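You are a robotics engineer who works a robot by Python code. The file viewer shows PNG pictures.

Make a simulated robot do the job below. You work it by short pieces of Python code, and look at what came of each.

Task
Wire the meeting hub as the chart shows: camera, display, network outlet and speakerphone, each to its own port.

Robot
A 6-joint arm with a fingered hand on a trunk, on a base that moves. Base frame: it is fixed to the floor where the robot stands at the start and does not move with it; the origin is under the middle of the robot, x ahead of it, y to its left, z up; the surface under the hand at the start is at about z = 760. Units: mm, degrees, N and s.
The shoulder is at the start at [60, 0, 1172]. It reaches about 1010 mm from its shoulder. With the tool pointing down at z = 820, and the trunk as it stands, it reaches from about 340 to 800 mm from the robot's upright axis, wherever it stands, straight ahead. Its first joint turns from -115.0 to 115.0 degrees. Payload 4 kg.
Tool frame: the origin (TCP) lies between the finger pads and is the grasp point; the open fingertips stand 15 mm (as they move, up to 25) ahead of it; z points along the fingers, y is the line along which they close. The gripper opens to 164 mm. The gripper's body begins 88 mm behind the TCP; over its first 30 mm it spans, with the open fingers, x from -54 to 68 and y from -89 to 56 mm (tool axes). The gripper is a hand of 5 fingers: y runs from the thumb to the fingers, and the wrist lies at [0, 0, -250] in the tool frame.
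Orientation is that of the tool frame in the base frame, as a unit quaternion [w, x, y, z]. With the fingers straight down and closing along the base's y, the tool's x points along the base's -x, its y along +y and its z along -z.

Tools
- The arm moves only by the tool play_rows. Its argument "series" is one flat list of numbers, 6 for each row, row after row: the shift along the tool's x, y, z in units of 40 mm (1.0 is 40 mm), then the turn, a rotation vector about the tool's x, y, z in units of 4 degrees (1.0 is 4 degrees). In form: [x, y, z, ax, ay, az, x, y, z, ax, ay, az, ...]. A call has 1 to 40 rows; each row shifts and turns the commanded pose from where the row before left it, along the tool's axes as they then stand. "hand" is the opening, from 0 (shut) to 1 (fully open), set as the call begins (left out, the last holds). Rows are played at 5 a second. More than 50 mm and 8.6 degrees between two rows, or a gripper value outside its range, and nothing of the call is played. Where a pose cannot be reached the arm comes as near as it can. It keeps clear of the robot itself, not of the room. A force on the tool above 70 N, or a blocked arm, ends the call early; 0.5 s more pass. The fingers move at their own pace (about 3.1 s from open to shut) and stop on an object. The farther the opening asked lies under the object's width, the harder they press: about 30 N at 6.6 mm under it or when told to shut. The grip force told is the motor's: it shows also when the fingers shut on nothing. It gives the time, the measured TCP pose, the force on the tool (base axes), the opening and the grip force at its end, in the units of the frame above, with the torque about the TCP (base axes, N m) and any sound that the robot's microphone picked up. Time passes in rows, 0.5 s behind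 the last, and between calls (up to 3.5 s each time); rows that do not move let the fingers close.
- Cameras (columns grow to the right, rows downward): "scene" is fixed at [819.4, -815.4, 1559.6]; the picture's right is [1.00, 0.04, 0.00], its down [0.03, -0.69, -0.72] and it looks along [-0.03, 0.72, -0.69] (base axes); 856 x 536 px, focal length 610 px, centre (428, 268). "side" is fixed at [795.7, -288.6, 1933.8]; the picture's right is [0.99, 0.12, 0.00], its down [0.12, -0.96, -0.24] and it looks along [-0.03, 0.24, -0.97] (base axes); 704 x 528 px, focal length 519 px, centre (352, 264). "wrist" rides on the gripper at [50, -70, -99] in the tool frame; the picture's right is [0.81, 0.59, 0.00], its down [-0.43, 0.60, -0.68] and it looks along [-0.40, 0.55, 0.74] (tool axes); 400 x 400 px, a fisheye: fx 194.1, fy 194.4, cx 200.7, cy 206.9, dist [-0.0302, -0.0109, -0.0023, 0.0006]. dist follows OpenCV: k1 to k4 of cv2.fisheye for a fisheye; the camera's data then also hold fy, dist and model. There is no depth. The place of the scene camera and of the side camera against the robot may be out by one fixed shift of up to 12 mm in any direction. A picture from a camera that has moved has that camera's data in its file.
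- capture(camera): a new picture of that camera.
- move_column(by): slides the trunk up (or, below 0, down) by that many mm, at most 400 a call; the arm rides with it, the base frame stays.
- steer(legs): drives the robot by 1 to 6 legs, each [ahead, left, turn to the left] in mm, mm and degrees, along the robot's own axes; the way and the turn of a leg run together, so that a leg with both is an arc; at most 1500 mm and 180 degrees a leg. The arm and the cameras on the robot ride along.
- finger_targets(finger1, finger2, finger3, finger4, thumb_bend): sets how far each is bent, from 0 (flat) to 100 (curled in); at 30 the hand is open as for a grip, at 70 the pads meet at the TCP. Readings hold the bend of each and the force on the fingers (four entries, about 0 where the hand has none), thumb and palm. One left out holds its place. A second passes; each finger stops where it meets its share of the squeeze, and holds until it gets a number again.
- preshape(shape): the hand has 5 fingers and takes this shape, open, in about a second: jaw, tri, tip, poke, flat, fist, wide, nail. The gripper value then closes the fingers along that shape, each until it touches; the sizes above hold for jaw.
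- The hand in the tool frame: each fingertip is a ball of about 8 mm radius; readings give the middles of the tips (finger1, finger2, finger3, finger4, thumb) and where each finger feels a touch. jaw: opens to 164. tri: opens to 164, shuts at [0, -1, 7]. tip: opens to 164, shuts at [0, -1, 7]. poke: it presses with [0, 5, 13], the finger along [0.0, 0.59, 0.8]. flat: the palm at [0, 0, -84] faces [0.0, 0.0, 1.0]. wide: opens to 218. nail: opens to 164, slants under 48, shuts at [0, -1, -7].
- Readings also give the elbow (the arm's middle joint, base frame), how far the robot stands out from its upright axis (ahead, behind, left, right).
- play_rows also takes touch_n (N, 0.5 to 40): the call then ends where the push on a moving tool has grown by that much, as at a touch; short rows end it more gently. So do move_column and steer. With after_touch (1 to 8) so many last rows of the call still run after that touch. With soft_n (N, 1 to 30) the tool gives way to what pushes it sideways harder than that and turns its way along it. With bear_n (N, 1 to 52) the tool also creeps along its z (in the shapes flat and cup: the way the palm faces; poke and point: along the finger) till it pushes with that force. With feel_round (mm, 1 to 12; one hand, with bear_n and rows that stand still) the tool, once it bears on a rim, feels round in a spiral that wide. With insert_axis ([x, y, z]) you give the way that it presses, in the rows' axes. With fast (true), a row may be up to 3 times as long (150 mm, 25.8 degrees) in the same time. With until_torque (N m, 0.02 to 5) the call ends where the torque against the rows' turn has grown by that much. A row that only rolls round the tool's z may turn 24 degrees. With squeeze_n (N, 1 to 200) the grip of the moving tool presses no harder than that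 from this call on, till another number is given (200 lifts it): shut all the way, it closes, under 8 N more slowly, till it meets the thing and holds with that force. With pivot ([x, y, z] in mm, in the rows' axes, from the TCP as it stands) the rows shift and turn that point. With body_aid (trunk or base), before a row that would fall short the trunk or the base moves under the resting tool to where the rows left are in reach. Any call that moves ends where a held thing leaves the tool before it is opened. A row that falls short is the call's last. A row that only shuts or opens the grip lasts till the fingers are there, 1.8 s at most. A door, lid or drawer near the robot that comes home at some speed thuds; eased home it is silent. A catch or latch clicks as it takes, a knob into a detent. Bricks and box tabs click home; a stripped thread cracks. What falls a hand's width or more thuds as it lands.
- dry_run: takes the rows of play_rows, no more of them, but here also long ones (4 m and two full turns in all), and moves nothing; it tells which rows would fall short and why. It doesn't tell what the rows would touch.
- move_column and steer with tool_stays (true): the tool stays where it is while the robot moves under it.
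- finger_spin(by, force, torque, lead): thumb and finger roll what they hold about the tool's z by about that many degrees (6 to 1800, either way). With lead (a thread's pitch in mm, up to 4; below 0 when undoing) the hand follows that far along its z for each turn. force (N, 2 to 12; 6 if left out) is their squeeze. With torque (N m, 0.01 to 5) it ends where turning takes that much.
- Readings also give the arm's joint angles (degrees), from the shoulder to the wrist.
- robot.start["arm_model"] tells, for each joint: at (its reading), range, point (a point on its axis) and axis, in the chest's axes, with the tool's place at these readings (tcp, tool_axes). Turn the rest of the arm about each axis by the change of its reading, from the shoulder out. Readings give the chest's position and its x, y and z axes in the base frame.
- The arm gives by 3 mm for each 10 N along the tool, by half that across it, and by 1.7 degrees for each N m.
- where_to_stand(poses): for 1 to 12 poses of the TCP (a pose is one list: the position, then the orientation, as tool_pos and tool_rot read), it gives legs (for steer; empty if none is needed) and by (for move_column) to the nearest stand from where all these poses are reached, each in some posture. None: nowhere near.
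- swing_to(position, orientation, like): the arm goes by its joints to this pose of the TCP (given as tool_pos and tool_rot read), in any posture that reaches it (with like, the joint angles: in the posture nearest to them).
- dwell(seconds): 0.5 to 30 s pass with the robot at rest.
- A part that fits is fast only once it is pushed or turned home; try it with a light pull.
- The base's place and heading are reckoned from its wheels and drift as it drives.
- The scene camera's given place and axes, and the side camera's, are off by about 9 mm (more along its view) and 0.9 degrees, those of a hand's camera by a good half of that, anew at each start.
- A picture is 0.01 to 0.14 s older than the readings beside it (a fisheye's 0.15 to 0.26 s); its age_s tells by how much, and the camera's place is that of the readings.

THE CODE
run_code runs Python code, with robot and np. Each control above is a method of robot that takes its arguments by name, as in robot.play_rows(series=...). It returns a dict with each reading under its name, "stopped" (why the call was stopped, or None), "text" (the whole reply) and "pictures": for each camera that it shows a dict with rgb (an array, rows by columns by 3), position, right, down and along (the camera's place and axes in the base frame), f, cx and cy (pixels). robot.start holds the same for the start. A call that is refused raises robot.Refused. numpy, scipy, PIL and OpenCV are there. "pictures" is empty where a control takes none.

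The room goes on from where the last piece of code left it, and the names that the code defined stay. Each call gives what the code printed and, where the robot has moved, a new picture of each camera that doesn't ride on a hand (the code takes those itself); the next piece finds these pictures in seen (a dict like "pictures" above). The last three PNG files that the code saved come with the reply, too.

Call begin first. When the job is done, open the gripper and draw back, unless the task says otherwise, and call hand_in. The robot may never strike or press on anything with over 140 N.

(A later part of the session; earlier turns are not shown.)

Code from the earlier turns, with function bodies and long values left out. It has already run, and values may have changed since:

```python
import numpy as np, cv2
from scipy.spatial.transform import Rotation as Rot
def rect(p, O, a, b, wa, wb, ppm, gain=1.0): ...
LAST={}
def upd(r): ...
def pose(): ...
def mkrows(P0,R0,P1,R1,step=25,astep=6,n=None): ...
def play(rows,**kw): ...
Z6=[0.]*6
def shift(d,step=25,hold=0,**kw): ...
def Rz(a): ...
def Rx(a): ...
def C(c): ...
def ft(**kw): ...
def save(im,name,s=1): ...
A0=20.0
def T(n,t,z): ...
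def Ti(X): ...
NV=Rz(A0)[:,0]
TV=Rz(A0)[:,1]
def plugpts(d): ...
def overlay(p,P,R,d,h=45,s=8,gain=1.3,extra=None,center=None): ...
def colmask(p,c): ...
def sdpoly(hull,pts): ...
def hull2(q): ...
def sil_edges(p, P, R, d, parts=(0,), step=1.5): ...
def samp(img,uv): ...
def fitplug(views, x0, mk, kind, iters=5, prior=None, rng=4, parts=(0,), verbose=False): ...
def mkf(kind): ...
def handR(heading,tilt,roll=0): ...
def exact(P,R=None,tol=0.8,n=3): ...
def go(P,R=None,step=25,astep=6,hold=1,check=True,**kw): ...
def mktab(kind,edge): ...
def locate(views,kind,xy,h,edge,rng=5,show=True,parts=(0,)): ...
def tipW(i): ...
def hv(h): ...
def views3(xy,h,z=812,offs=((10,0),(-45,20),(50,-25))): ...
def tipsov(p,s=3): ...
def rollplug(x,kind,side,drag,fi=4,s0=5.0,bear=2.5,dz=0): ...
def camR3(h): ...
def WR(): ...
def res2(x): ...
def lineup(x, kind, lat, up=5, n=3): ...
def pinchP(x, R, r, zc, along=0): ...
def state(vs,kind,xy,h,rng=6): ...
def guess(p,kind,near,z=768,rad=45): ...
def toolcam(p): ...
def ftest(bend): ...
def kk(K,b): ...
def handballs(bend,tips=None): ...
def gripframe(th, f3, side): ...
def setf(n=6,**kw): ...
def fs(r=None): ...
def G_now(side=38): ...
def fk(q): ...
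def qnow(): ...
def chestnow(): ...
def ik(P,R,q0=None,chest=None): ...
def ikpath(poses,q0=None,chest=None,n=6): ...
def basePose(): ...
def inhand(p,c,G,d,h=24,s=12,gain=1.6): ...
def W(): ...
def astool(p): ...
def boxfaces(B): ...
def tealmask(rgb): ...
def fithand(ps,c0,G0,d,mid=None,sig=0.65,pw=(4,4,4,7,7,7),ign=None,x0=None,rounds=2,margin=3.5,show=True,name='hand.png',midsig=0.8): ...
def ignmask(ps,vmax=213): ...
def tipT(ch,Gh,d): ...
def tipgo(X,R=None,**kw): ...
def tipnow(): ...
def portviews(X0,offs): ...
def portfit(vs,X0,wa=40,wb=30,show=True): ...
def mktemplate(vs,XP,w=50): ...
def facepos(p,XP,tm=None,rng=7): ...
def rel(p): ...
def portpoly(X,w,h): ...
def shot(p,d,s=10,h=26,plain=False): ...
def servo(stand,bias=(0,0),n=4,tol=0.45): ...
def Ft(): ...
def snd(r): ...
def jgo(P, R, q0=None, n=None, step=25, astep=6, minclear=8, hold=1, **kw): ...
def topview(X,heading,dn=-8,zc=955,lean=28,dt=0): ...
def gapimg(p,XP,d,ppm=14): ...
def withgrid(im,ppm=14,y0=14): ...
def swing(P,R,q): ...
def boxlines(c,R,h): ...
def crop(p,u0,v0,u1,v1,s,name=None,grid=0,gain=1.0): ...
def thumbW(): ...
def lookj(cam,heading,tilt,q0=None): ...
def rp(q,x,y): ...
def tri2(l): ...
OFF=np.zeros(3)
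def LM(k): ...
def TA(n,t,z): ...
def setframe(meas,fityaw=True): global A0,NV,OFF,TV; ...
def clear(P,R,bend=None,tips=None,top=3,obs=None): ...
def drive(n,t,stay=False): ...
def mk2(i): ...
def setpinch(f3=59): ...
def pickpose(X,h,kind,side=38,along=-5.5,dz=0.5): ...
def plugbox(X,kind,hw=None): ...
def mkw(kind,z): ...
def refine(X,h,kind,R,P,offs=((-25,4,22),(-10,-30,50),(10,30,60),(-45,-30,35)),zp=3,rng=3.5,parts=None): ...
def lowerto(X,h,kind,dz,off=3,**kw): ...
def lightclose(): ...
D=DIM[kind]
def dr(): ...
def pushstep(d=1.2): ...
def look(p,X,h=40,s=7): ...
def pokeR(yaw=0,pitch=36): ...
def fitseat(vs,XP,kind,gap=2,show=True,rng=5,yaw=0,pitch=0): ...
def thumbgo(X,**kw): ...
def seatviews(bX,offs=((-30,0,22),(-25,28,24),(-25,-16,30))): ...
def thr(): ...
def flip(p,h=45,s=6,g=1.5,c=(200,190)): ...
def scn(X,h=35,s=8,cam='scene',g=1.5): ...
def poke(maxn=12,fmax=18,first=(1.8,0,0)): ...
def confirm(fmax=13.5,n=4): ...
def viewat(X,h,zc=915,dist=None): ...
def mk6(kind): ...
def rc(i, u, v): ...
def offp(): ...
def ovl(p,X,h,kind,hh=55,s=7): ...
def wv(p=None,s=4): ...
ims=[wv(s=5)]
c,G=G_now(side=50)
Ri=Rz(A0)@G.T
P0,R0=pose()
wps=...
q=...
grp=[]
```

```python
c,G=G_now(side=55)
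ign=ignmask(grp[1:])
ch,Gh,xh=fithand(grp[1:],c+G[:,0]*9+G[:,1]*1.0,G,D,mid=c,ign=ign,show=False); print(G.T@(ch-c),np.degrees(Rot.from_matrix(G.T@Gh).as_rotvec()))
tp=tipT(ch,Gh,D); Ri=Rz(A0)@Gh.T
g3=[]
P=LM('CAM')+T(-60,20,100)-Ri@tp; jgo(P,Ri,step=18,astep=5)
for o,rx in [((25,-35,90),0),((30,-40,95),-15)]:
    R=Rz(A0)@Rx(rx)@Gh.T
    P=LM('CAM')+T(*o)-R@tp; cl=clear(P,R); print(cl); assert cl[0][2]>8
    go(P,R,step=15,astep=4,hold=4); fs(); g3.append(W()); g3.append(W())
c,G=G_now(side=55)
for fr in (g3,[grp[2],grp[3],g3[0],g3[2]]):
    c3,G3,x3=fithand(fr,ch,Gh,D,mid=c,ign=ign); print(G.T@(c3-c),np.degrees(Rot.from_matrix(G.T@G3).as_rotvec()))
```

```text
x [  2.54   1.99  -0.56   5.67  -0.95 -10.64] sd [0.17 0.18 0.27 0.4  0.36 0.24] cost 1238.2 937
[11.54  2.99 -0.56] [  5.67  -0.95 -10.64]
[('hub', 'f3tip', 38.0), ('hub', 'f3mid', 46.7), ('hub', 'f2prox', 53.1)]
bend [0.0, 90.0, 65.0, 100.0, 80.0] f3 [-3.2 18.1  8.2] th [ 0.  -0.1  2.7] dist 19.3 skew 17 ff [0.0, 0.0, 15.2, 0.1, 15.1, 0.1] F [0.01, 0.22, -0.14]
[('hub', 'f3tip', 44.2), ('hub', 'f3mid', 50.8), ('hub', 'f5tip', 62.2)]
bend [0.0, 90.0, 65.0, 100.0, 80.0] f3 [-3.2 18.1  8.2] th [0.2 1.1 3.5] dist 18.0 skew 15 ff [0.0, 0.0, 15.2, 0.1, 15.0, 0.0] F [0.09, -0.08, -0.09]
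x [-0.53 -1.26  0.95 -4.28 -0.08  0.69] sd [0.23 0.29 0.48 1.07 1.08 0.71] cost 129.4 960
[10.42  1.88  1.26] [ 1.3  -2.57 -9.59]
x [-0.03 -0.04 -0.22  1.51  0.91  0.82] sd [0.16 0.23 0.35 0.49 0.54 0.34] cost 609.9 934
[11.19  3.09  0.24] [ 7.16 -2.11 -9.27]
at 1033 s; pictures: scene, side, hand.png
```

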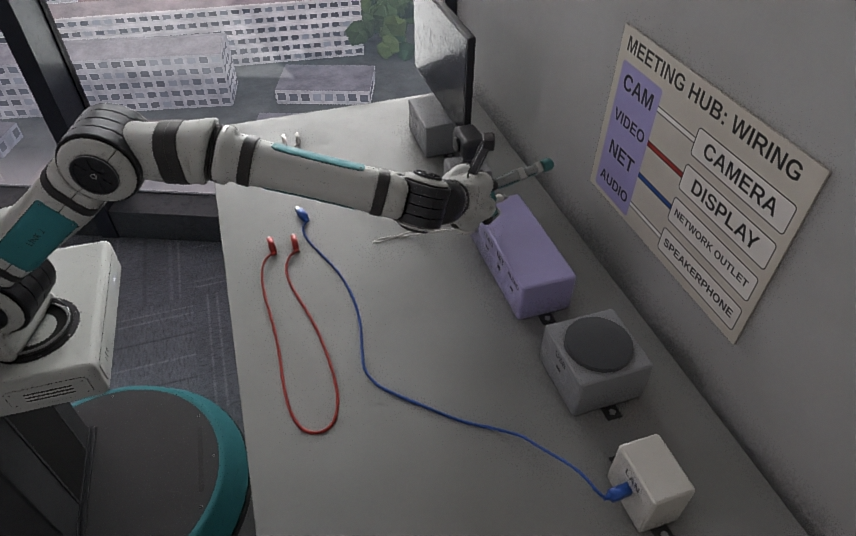

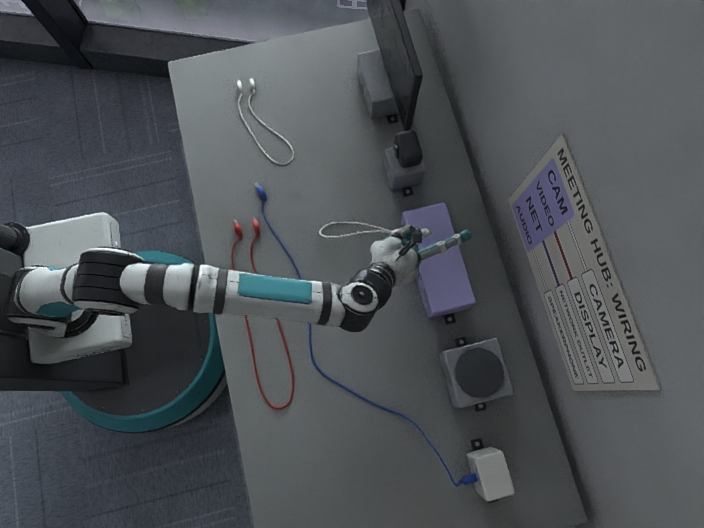

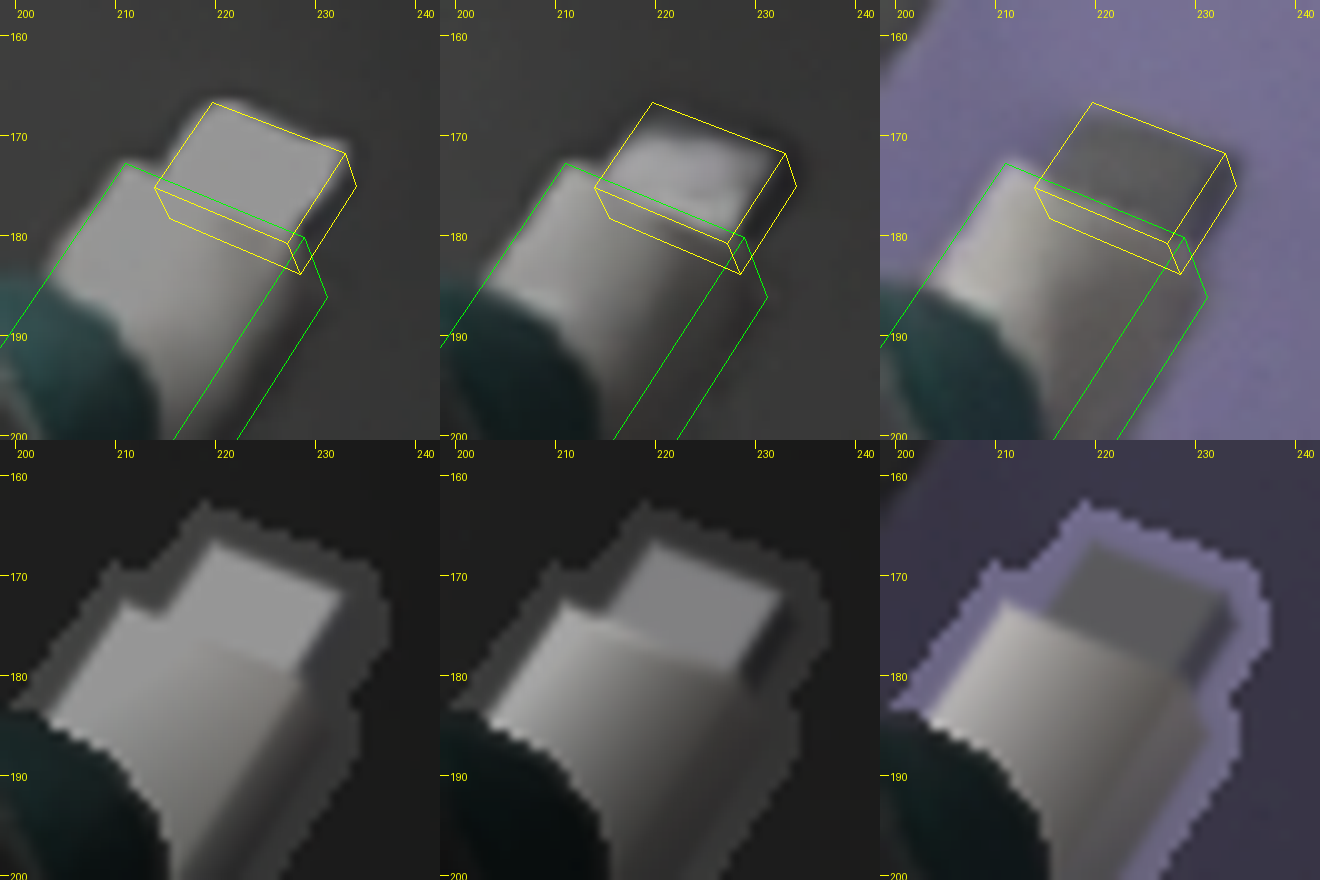

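```python
def fixhand(fr,G,c,t0,r0):
    G0=G@Rot.from_rotvec(np.radians(r0)).as_matrix(); c0=c+G@np.array(t0,float)
    ch,Gh,xh=fithand(fr,c0,G0,D,mid=c,ign=ign,pw=(4,4,0.05,0.1,0.1,7)); print(G.T@(ch-c),np.degrees(Rot.from_matrix(G.T@Gh).as_rotvec())); return ch,Gh
ch,Gh=fixhand([grp[2],g3[0],g3[2]],G,c,(10.8,2.4,0.2),(3,-1.0,-9.4))
tp=tipT(ch,Gh,D); Ri=Rz(A0)@Gh.T; print((Rz(A0).T@Ri).round(2))
X0=LM('cam')+T(-3.4,0,0); X0[2]=804.6
for ins in (-30,-12,0,7):
    P=X0+T(ins,0,0)-Ri@tp; print(ins,clear(P,Ri,top=5),ik(P,Ri)[0].round())
for o in [(-40,45,10),(-65,0,10),(-35,-35,10),(-50,10,45),(-30,0,4)]:
    print(o,clear(X0+T(*o)-Ri@tp,Ri,top=2))
```

```text
x [ 0.68  0.97  0.05  0.17 -0.12 -0.56] sd [0.05 0.06 0.05 0.1  0.1  0.21] cost 406.3 945
[11.62  3.25  0.31] [ 3.17 -1.12 -9.97]
[[ 0.73 -0.06  0.68]
 [-0.65 -0.37  0.67]
 [ 0.22 -0.93 -0.31]]
-30 [('table', 'f3prox', 9.6), ('table', 'f3mid', 9.6), ('table', 'f3tip', 18.5), ('camhead', 'f1tip', 28.4), ('table', 'body', 30.8)] [  3.  35.  98. 105.  49.  35.]
-12 [('table', 'f3prox', 9.6), ('table', 'f3mid', 9.6), ('table', 'f3tip', 18.5), ('camhead', 'f1tip', 25.7), ('table', 'body', 30.8)] [  3.  37.  94. 103.  48.  37.]
0 [('table', 'f3prox', 9.6), ('table', 'f3mid', 9.6), ('table', 'f3tip', 18.5), ('camhead', 'f1tip', 25.7), ('cam', 'f5tip', 28.7)] [  3.  39.  92. 102.  48.  39.]
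7 [('table', 'f3prox', 9.6), ('table', 'f3mid', 9.6), ('table', 'f3tip', 18.5), ('cam', 'f5tip', 21.7), ('cam', 'f3tip', 21.9)] [  3.  39.  90. 102.  48.  39.]
(-40, 45, 10) [('lens', 'f1tip', 8.0), ('camhead', 'f1tip', 15.9)]
(-65, 0, 10) [('table', 'f3prox', 19.6), ('table', 'f3mid', 19.6)]
(-35, -35, 10) [('table', 'f3prox', 19.6), ('table', 'f3mid', 19.6)]
(-50, 10, 45) [('camhead', 'f1tip', 33.6), ('lens', 'f1tip', 43.9)]
(-30, 0, 4) [('table', 'f3prox', 13.6), ('table', 'f3mid', 13.6)]
at 1033 s; pictures: hand.png
```

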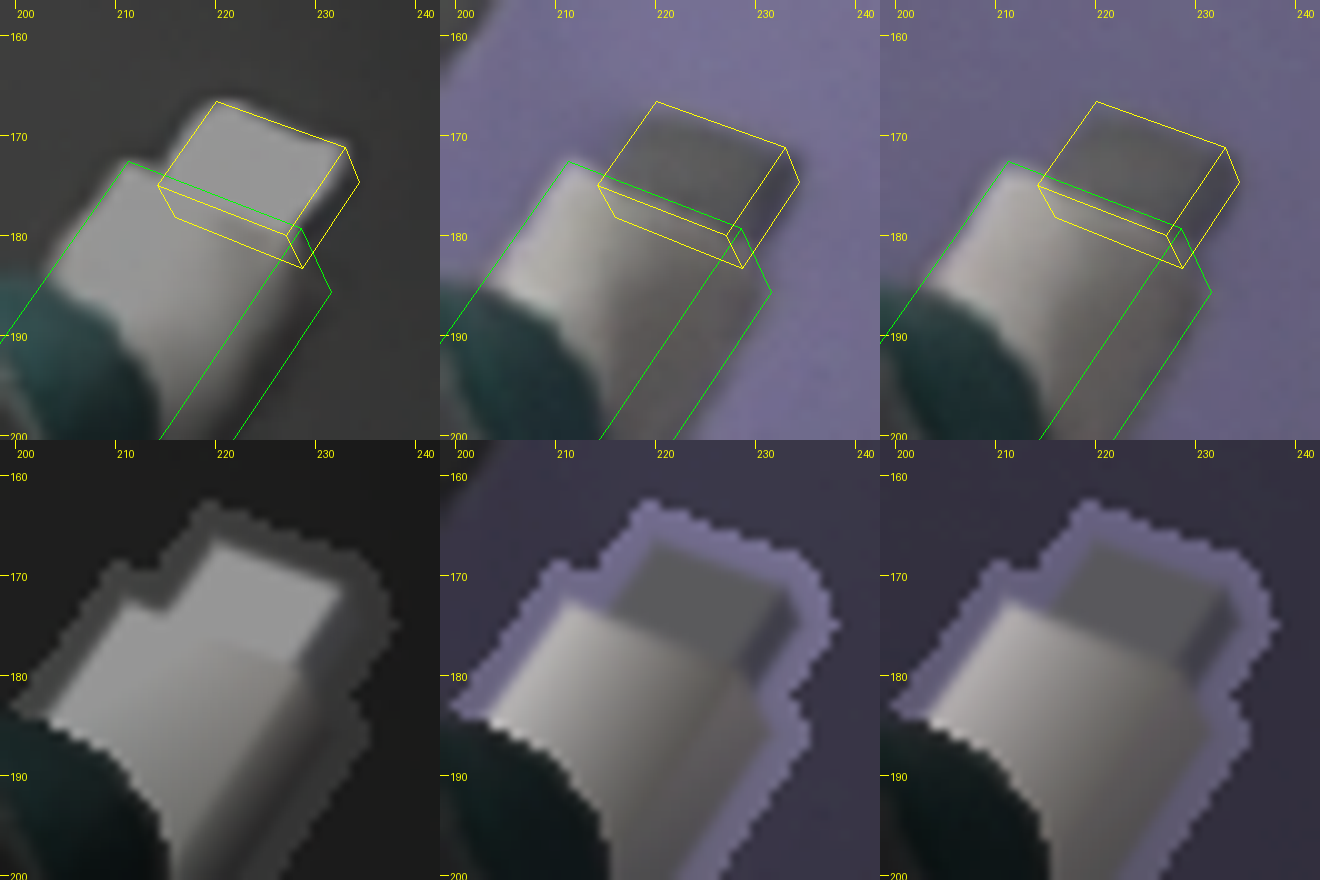

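```python
tipgo(LM('CAM')+T(-70,-10,95),Ri,step=15)
tipgo(X0+T(-75,-10,60),step=15)
vs=portviews(X0,[(-50,10,45),(-50,40,10),(-65,0,10),(-35,-35,10),(-30,0,4)]); fs()
save(np.hstack([rect(p,X0,-TV,[0,0,-1],60,60,5,1.6) for p in vs]),'port0.png')
XP=portfit(vs,X0,30,20); print(Ti(XP)-OFF)
```

```text
bend [0.0, 90.0, 65.0, 100.0, 80.0] f3 [-3.1 18.2  9.8] th [0.2 1.1 3.5] dist 18.5 skew 20 ff [0.0, 0.0, 15.2, 0.1, 15.2, 0.0] F [-0.11, 0.26, 0.0]
port [849.92 -77.6  803.55] 5 [[-0.2, -0.2], [0.7, -0.2], [-0.6, -1.0], [0.8, 1.1], [-0.6, 0.3]]
[853.33 -62.   803.55]
at 1045 s; pictures: scene, side, port0.png, port.png
```

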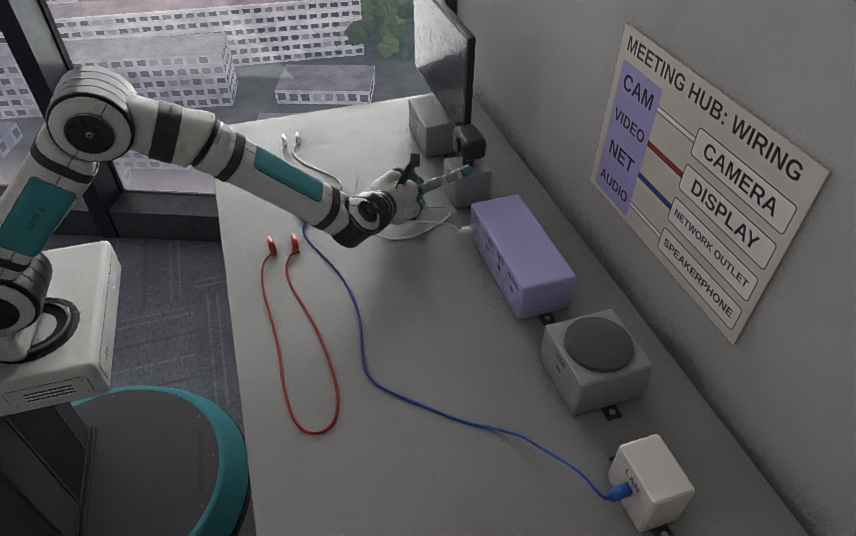

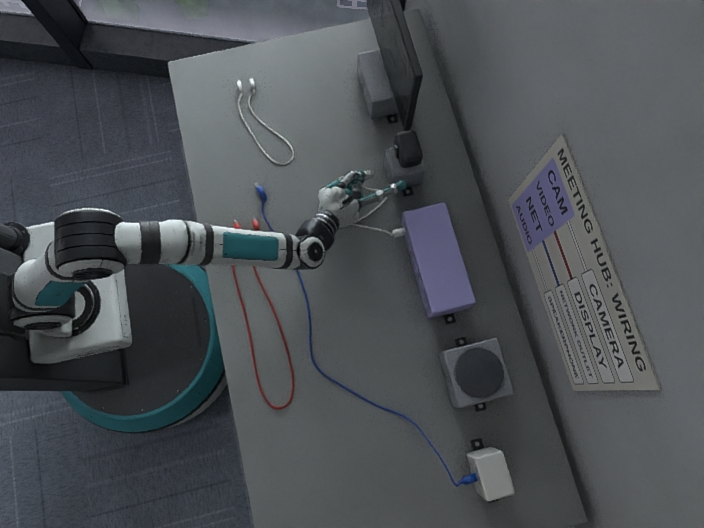

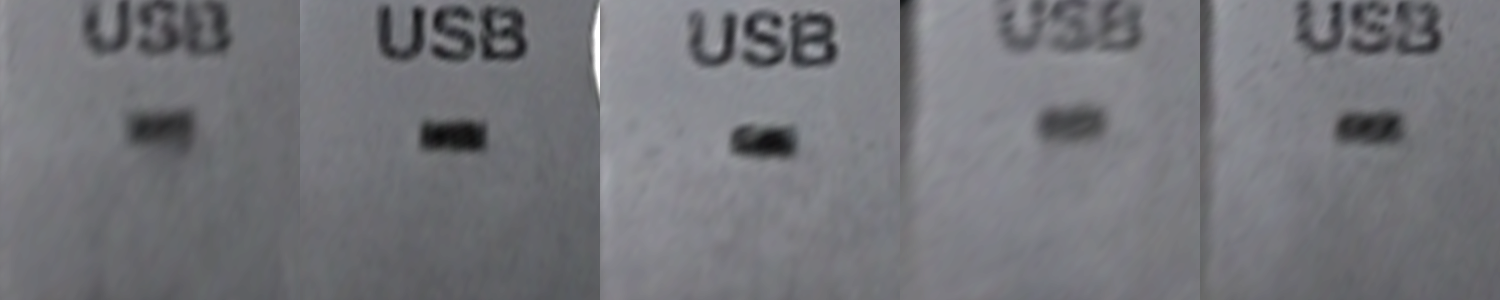

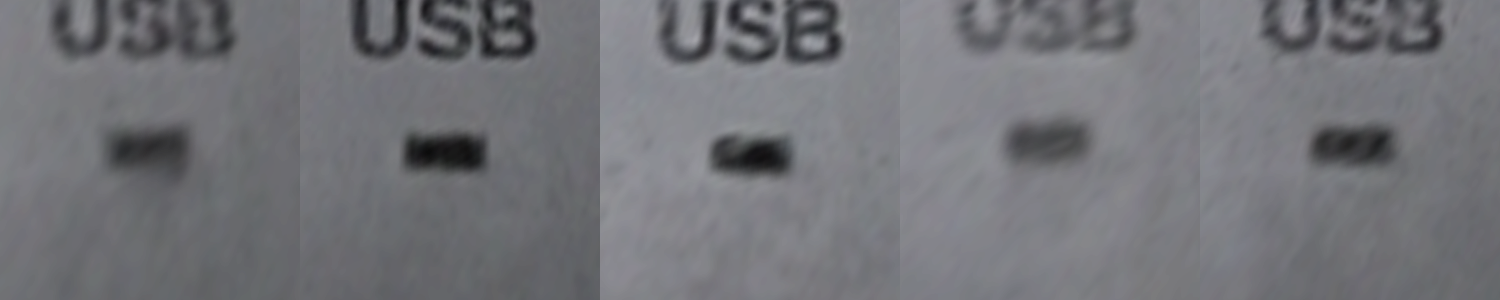

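```python
TM=mktemplate(vs,XP,44)
tipgo(XP+T(-12,0,0),step=6,hold=3,check=False)
p=servo(12,tol=0.6); s0=shot(p,D); fs()
shift(T(7,0,0),step=2,hold=3)
p=servo(5,tol=0.6); print(dr())
save(np.hstack([s0,shot(p,D),shot(p,D,plain=True)]),'s.png')
```

```text
rel [-11.62  -1.47   1.67] 0.86
  rel [-11.01   1.06  -1.24] 0.88
  rel [-10.25   0.68  -0.52] 0.87
  rel [-11.82   0.74  -0.17] 0.89
bend [0.0, 90.0, 65.0, 100.0, 80.0] f3 [-3.1 18.2  9.8] th [0.2 1.1 3.5] dist 18.5 skew 20 ff [0.1, 0.0, 15.1, 0.1, 15.1, 0.1] F [0.2, -0.3, -0.07]
  rel [-4.92 -1.32  0.34] 0.84
  rel [-4.38  1.44 -1.04] 0.82
  rel [-7.05 -1.24  2.13] 0.82
  rel [-4.75 -0.49  1.38] 0.82
[-4.7  0.6  1.1]
at 1053 s; pictures: scene, side, s.png
```

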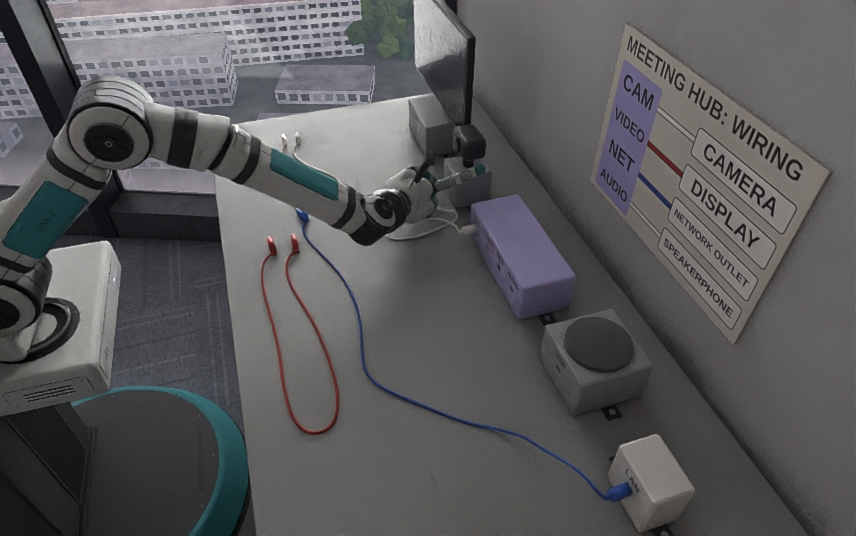

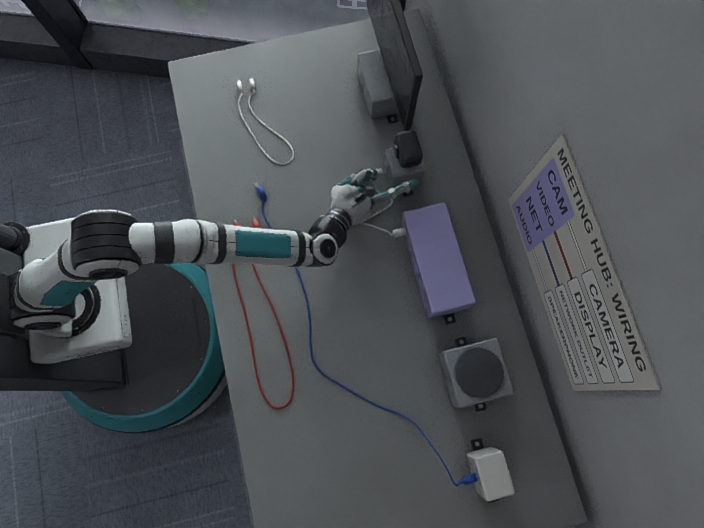

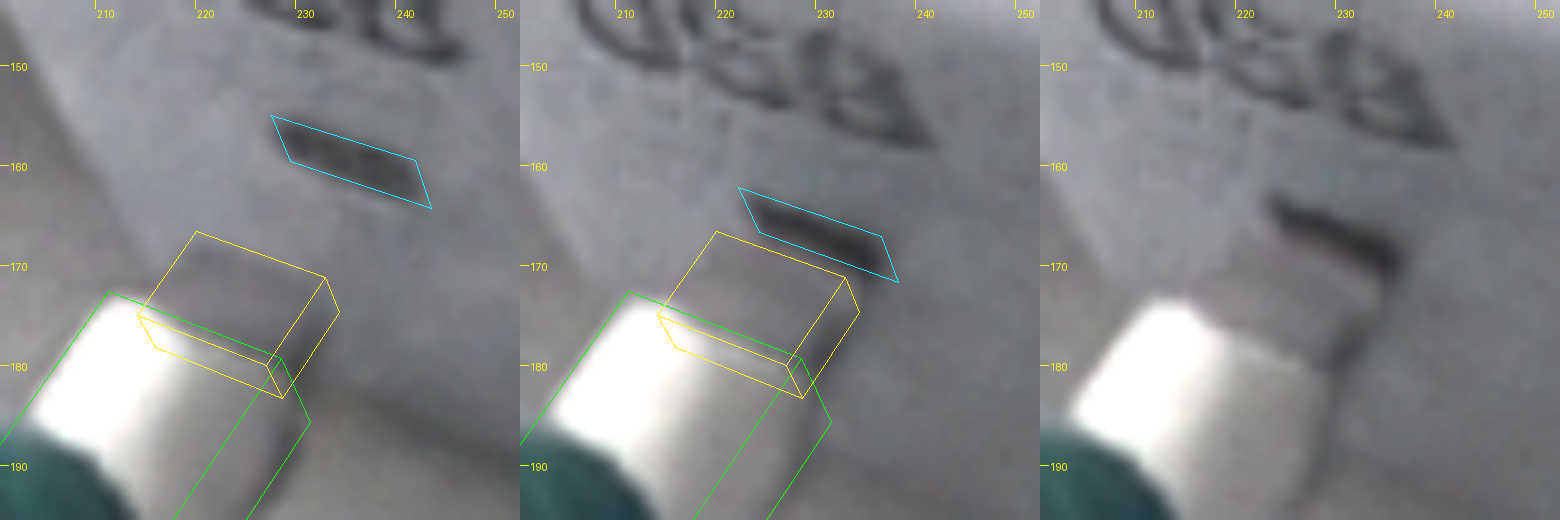

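```python
r=shift(T(10,0.8,-0.9),step=.6,touch_n=2.0,hold=2); print(r['stopped'],snd(r)); r=play([Z6]*3)
p=W(); print(dr(),rel(p),Ft()); fs()
save(np.hstack([shot(p,D),shot(p,D,plain=True)]),'s.png')
```

```text
stopped in row 15: the force on the tool changed by as much as was asked; the commanded pose now lies on the row's line, as far along as the tool got []
[ 0.1  1.6 -1.4] (array([ 2.18,  2.04, -2.61]), np.float32(0.7106298)) [0.42 0.06 0.21]
bend [0.0, 90.0, 65.0, 100.0, 80.0] f3 [-3.1 18.2  9.8] th [0.2 1.1 3.5] dist 18.5 skew 20 ff [0.0, 0.0, 15.0, 0.0, 15.1, 0.0] F [0.37, 0.21, 0.21]
at 1057 s; pictures: scene, side, s.png
```

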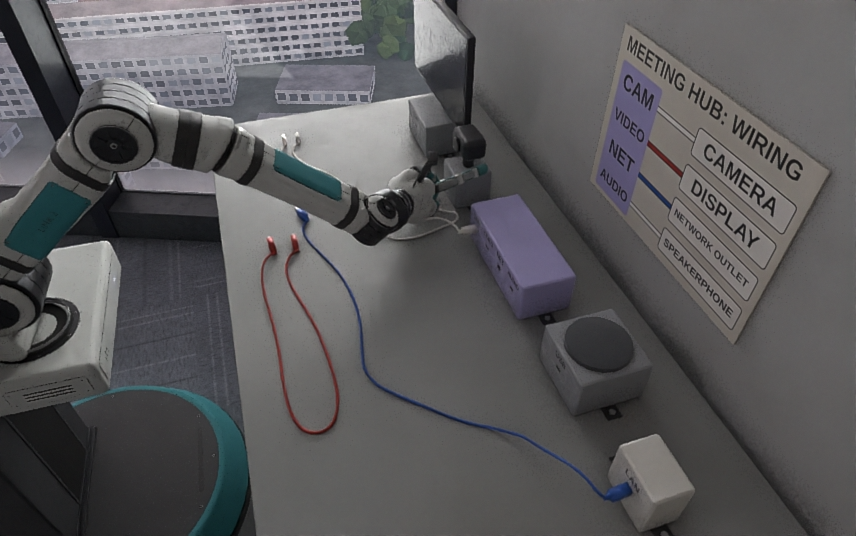

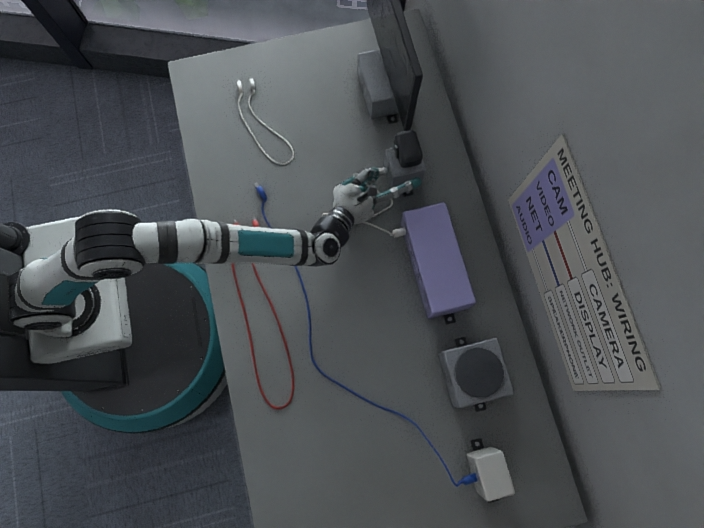

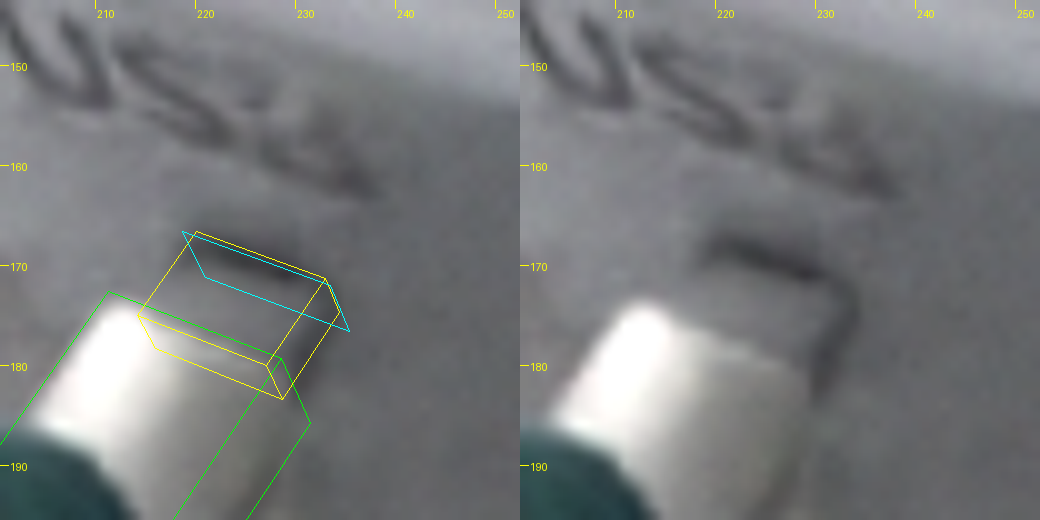

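```python
ims=[]
for i in range(5):
    r,p,F=pushstep(1.0); ims.append(shot(p,D,plain=True,s=7))
    if F[0]<-5.5 or snd(r): break
save(np.hstack(ims),'s.png'); fs()
```

```text
[ 0.2  1.3 -1.1] [-1.5  0.3 -0.6] [0.1, 0.0, 15.2, 0.0, 15.0, 0.1] [-4.1 18.4  8.6] [0.2 1.1 3.5] []
[ 2.7  0.6 -1.1] [-3.7  0.2  0. ] [0.0, 0.0, 15.2, 0.1, 15.3, 0.1] [-4.1 18.4  8.6] [0.2 1.1 3.5] []
[ 3.7  1.2 -1.8] [-4.9  0.6  0. ] [0.0, 0.0, 15.1, 0.1, 15.7, 0.1] [-4.1 18.4  8.6] [0.3 0.9 2. ] []
[ 3.9  1.3 -1.3] [-5.9  0.2 -0.7] [0.0, 0.0, 15.2, 0.1, 15.3, 0.1] [-4.1 18.4  8.6] [0.3 0.9 2. ] []
bend [0.0, 90.0, 65.0, 100.0, 80.0] f3 [-4.1 18.4  8.6] th [0.3 0.9 2. ] dist 19.2 skew 20 ff [0.0, 0.0, 15.2, 0.1, 15.3, 0.1] F [-5.57, -2.0, -0.68]
at 1062 s; pictures: scene, side, s.png
```

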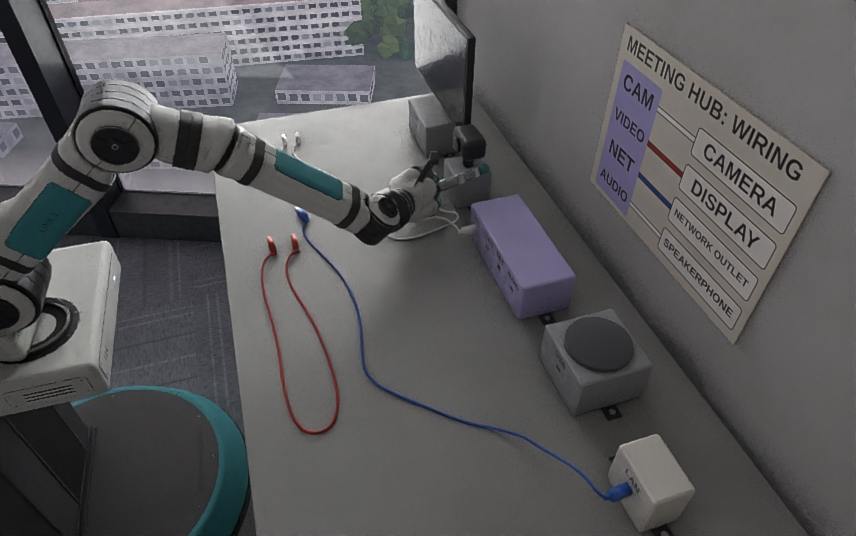

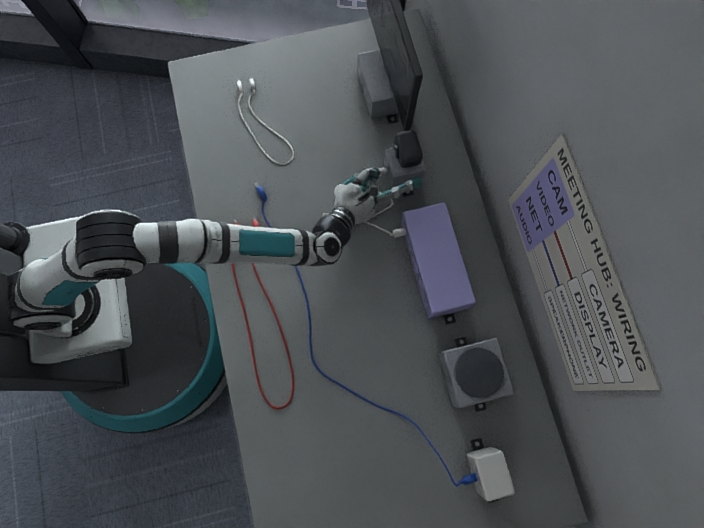

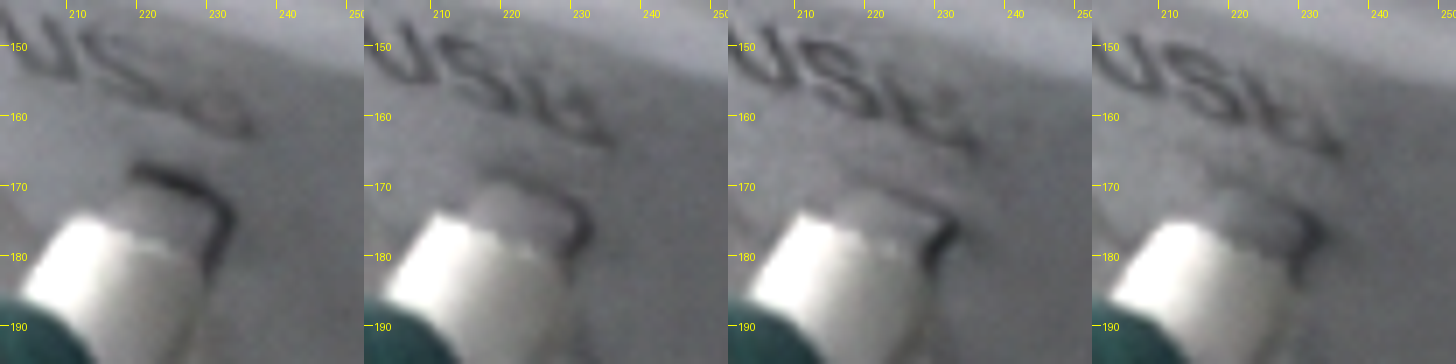

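```python
ims=[]
for i in range(7):
    r,p,F=pushstep(1.1); ims.append(shot(p,D,plain=True,s=5))
    if F[0]<-11 or snd(r): break
save(np.hstack(ims),'s.png'); fs()
```

```text
[ 4.1  1.4 -1.6] [-6.6  0.3  0.3] [0.0, 0.0, 15.2, 0.1, 15.8, 0.0] [-4.1 18.4  8.6] [0.3 0.9 2. ] []
[ 3.   1.9 -1.9] [-8.6  0.5  0.4] [0.1, 0.0, 15.0, 0.1, 16.4, 0.1] [-4.1 18.4  8.6] [0.3 0.9 2. ] []
[ 5.   1.2 -2.7] [-11.3   0.3  -0.1] [0.0, 0.0, 15.0, 0.0, 16.7, 0.1] [-4.1 18.4  8.6] [-0.1  2.   1.8] []
bend [0.0, 90.0, 64.0, 100.0, 80.0] f3 [-4.1 18.4  8.6] th [-0.1  2.   1.8] dist 18.2 skew 22 ff [0.0, 0.0, 15.0, 0.0, 16.7, 0.1] F [-10.57, -3.92, -0.14]
at 1065 s; pictures: scene, side, s.png
```

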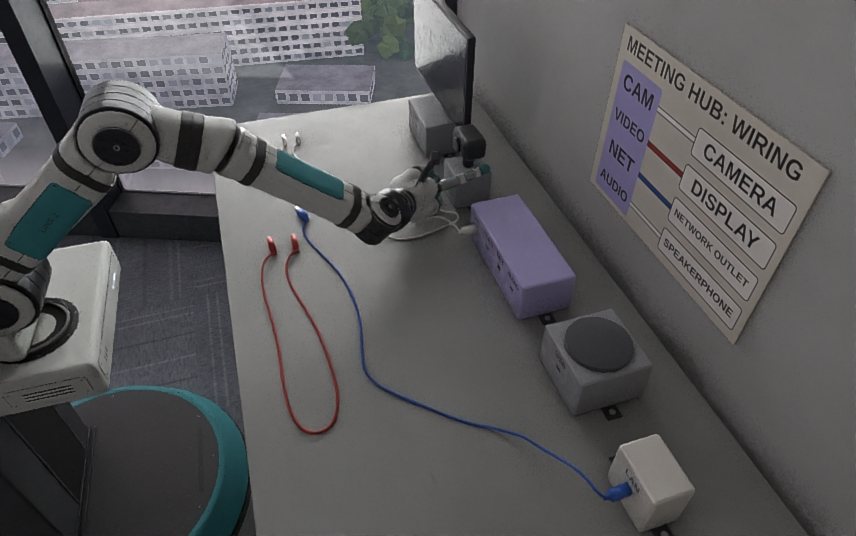

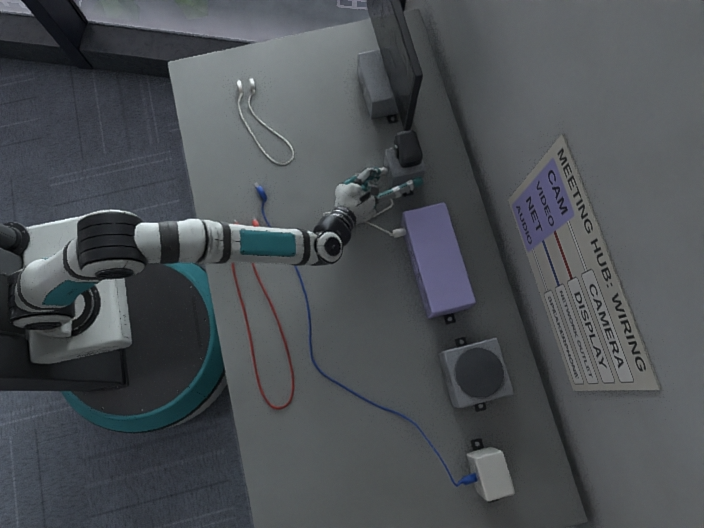

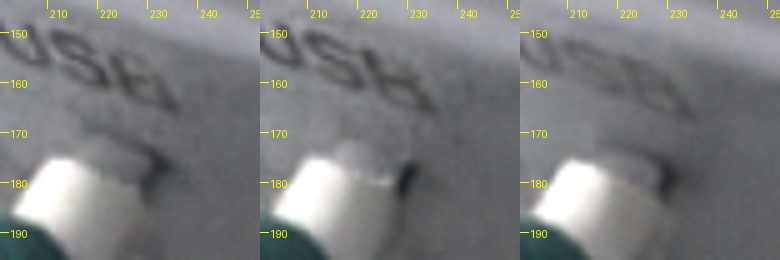

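```python
ims=[]
for i in range(6):
    r,p,F=pushstep(1.0); ims.append(shot(p,D,plain=True,s=6))
    if F[0]<-15 or snd(r): break
save(np.hstack(ims),'s.png'); fs()
```

```text
[ 5.2  1.5 -3.1] [-12.9  -0.1   0.4] [0.0, 0.0, 15.2, 0.1, 17.6, 0.0] [-4.3 18.5  8.8] [-0.1  2.   1.8] []
[ 5.4  1.6 -1.3] [-13.3   0.6   0.6] [0.0, 0.1, 15.0, 0.0, 17.3, 0.1] [-4.3 18.5  8.8] [-0.1  2.   1.8] []
[ 5.6  2.4 -1. ] [-14.    0.3   0.9] [0.0, 0.1, 15.1, 0.0, 17.3, 0.1] [-4.3 18.5  8.8] [0.1 2.5 1.1] []
[ 7.2  1.6 -0.1] [-14.6   0.9   1.4] [0.0, 0.0, 15.1, 0.1, 17.9, 0.0] [-5.7 18.4  9.4] [0.1 2.5 1.1] []
[ 8.1  1.1 -1.2] [-15.2   0.2   1.2] [0.0, 0.0, 15.3, 0.1, 18.0, 0.0] [-5.7 18.4  9.4] [0.4 3.4 1.6] []
bend [0.0, 90.0, 64.0, 100.0, 81.0] f3 [-5.7 18.4  9.4] th [0.4 3.4 1.6] dist 18.0 skew 26 ff [0.0, 0.0, 15.3, 0.1, 18.0, 0.0] F [-14.2, -5.53, 1.16]
at 1071 s; pictures: scene, side, s.png
```

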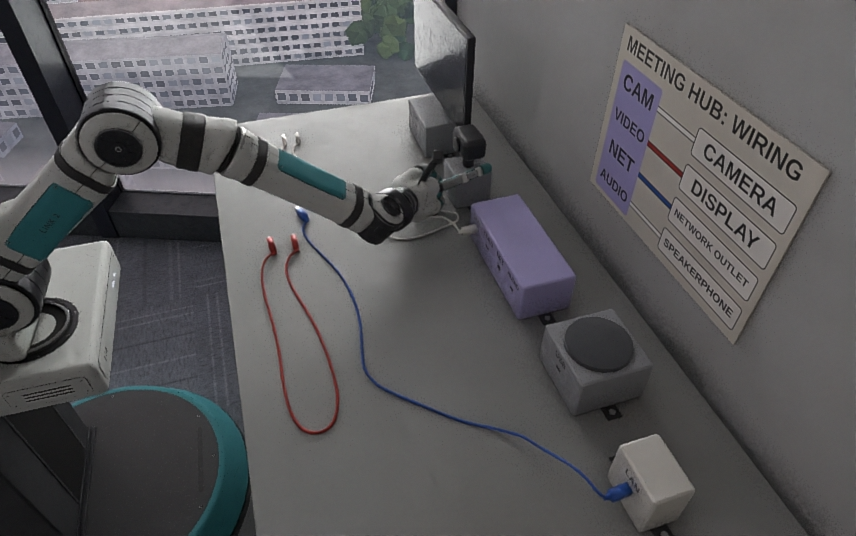

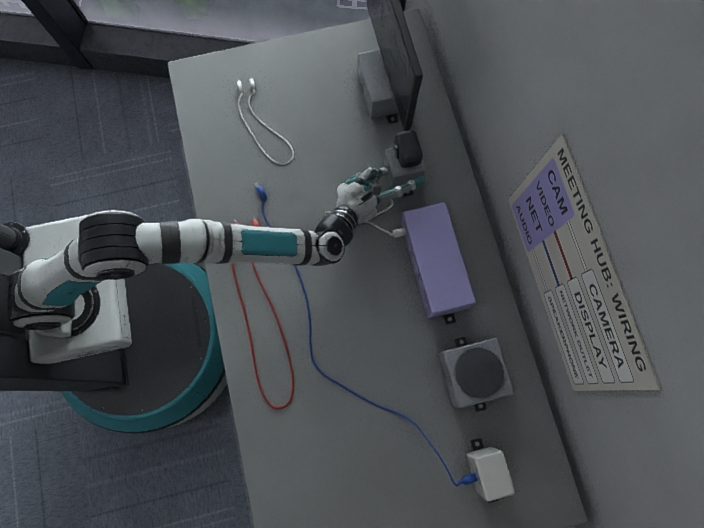

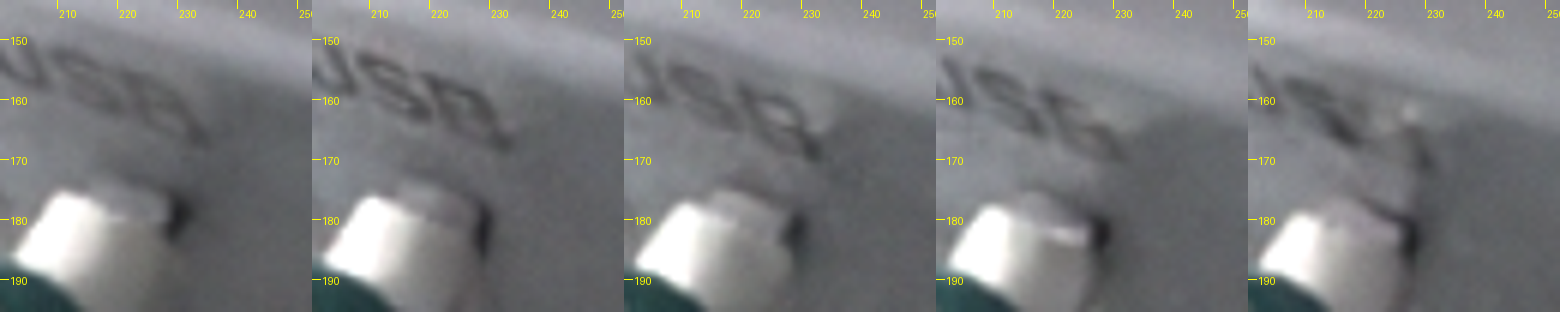

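```python
def rotpiv(axis,deg,piv,n=2,hold=2):
    P0,R0=pose(); Q=Rot.from_rotvec(np.radians(deg)*np.array(axis)).as_matrix()
    P1=piv+Q@(P0-piv); return play(mkrows(P0,R0,P1,Q@R0,3,abs(deg)/n+1e-3)+[Z6]*hold)
r=shift(-NV*1.5,step=.7,hold=3); print(Ft().round(1),LAST.get('torque'),[k for k in LAST.keys()])
ims=[shot(W(),D,plain=True,s=5)]
for ax,dg in [(NV,4),(NV,-8),(NV,4)]:
    r=rotpiv(ax,dg,XP,hold=3); print(dg,Ft().round(1),dr(),snd(r)); ims.append(shot(W(),D,plain=True,s=5))
save(np.hstack(ims),'s.png'); fs()
```

```text
[-13.9  -0.5   0.6] None ['stopped', 'text', 'time_s', 'tool_pos', 'tool_rot', 'ft_force', 'mean force', 'wrist_torque', 'grip_width', 'gripper_force', 'shape', 'bend', 'finger forces', 'fingertips', 'touch', 'joint angles', 'elbow', "joints allow a turn about the tool's z of", 'trunk travel left (down, up)', 'robot x, y, heading', 'stands out', 'chest position', 'chest axes', 'pictures']
4 [-11.6  -0.5   1.5] [ 8.5  1.7 -0.9] []
-8 [-11.6  -0.2   1.5] [8.3 1.9 0.6] []
4 [-9.6 -0.5  1.8] [ 9.5  0.2 -0.8] []
bend [0.0, 90.0, 63.0, 100.0, 81.0] f3 [-6.  18.9  9.2] th [0.4 3.4 1.6] dist 18.4 skew 24 ff [0.0, 0.1, 14.0, 0.0, 16.6, 0.0] F [-8.7, -4.0, 1.77]
at 1075 s; pictures: scene, side, s.png
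```

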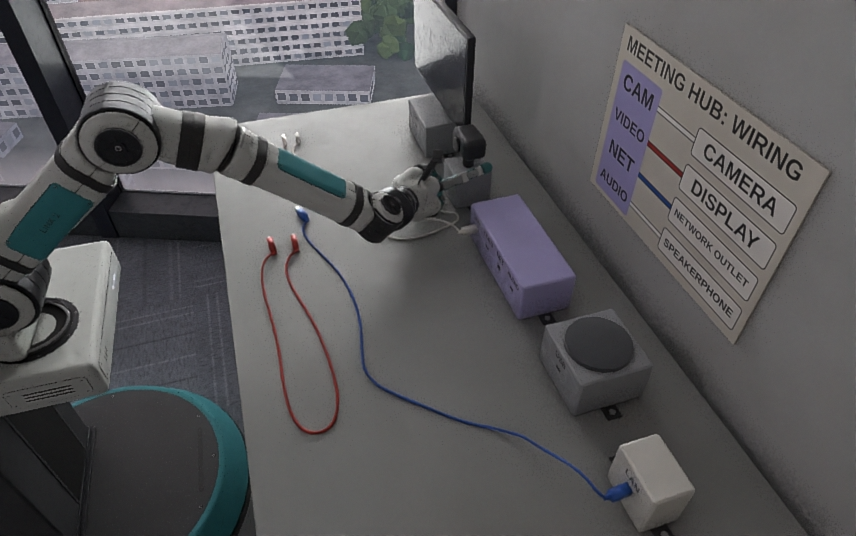

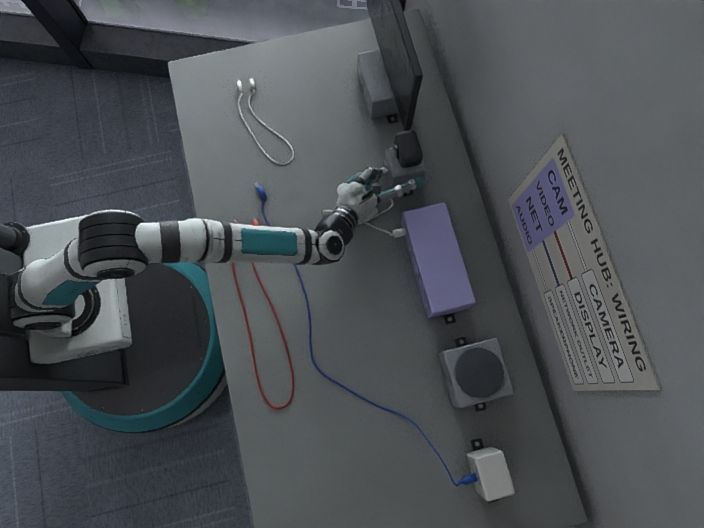

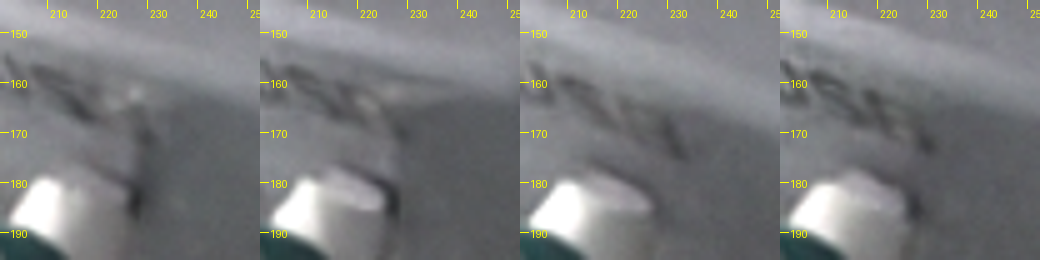

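```python
def release(f3=58,th=68):
    for i in range(4):
        if Ft()[0]>-5: break
        r=shift(T(-1.3,0,0),step=.7,hold=3); print(dr(),Ft().round(1))
    r=play([Z6]*3,squeeze_n=8); fs()
    b=list(LAST['bend']); b[2]=f3+2; print(clear(*pose(),b,None,top=2))
    r=ft(finger3=f3,thumb_bend=th); fs(); r=play([Z6]*2); fs()
release(60,68); p1=W()
r=shift(T(-12,-28,1),step=3,touch_n=2.5,hold=2); print(r['stopped'],r['finger forces']); p2=W()
save(np.hstack([look(q,XP-NV*20) for q in (p1,p2)]),'s.png')
```

```text
[ 9.4 -0.1 -0.8] [-7.5  0.   1.6]
[ 9.2 -0.2 -0.7] [-4.3 -0.3  1. ]
bend [0.0, 89.0, 66.0, 100.0, 70.0] f3 [-7.2 13.   7.8] th [ 0.  -5.4  2.9] dist 20.4 skew 14 ff [0.0, 0.0, 6.2, 0.0, 4.8, 0.0] F [-3.51, -2.02, -0.24]
[('table', 'f3prox', 5.1), ('table', 'f3mid', 5.1)]
bend [0.0, 89.0, 63.0, 100.0, 68.0] f3 [-10.9  19.6   7.6] th [-0.1 -9.9  3.5] dist 31.7 skew 7 ff [0.0, 0.1, 0.0, 0.0, 0.0, 0.0] F [-0.01, -0.36, -0.4]
bend [0.0, 89.0, 61.0, 100.0, 68.0] f3 [-14.3  22.    7. ] th [-0.1 -7.9  3.1] dist 33.3 skew 7 ff [0.0, 0.1, 0.0, 0.0, 0.0, 0.0] F [0.23, -0.13, 0.66]
None [0.2, 0.0, 0.1, 0.0, 0.0, 0.0]
at 1083 s; pictures: scene, side, s.png
```

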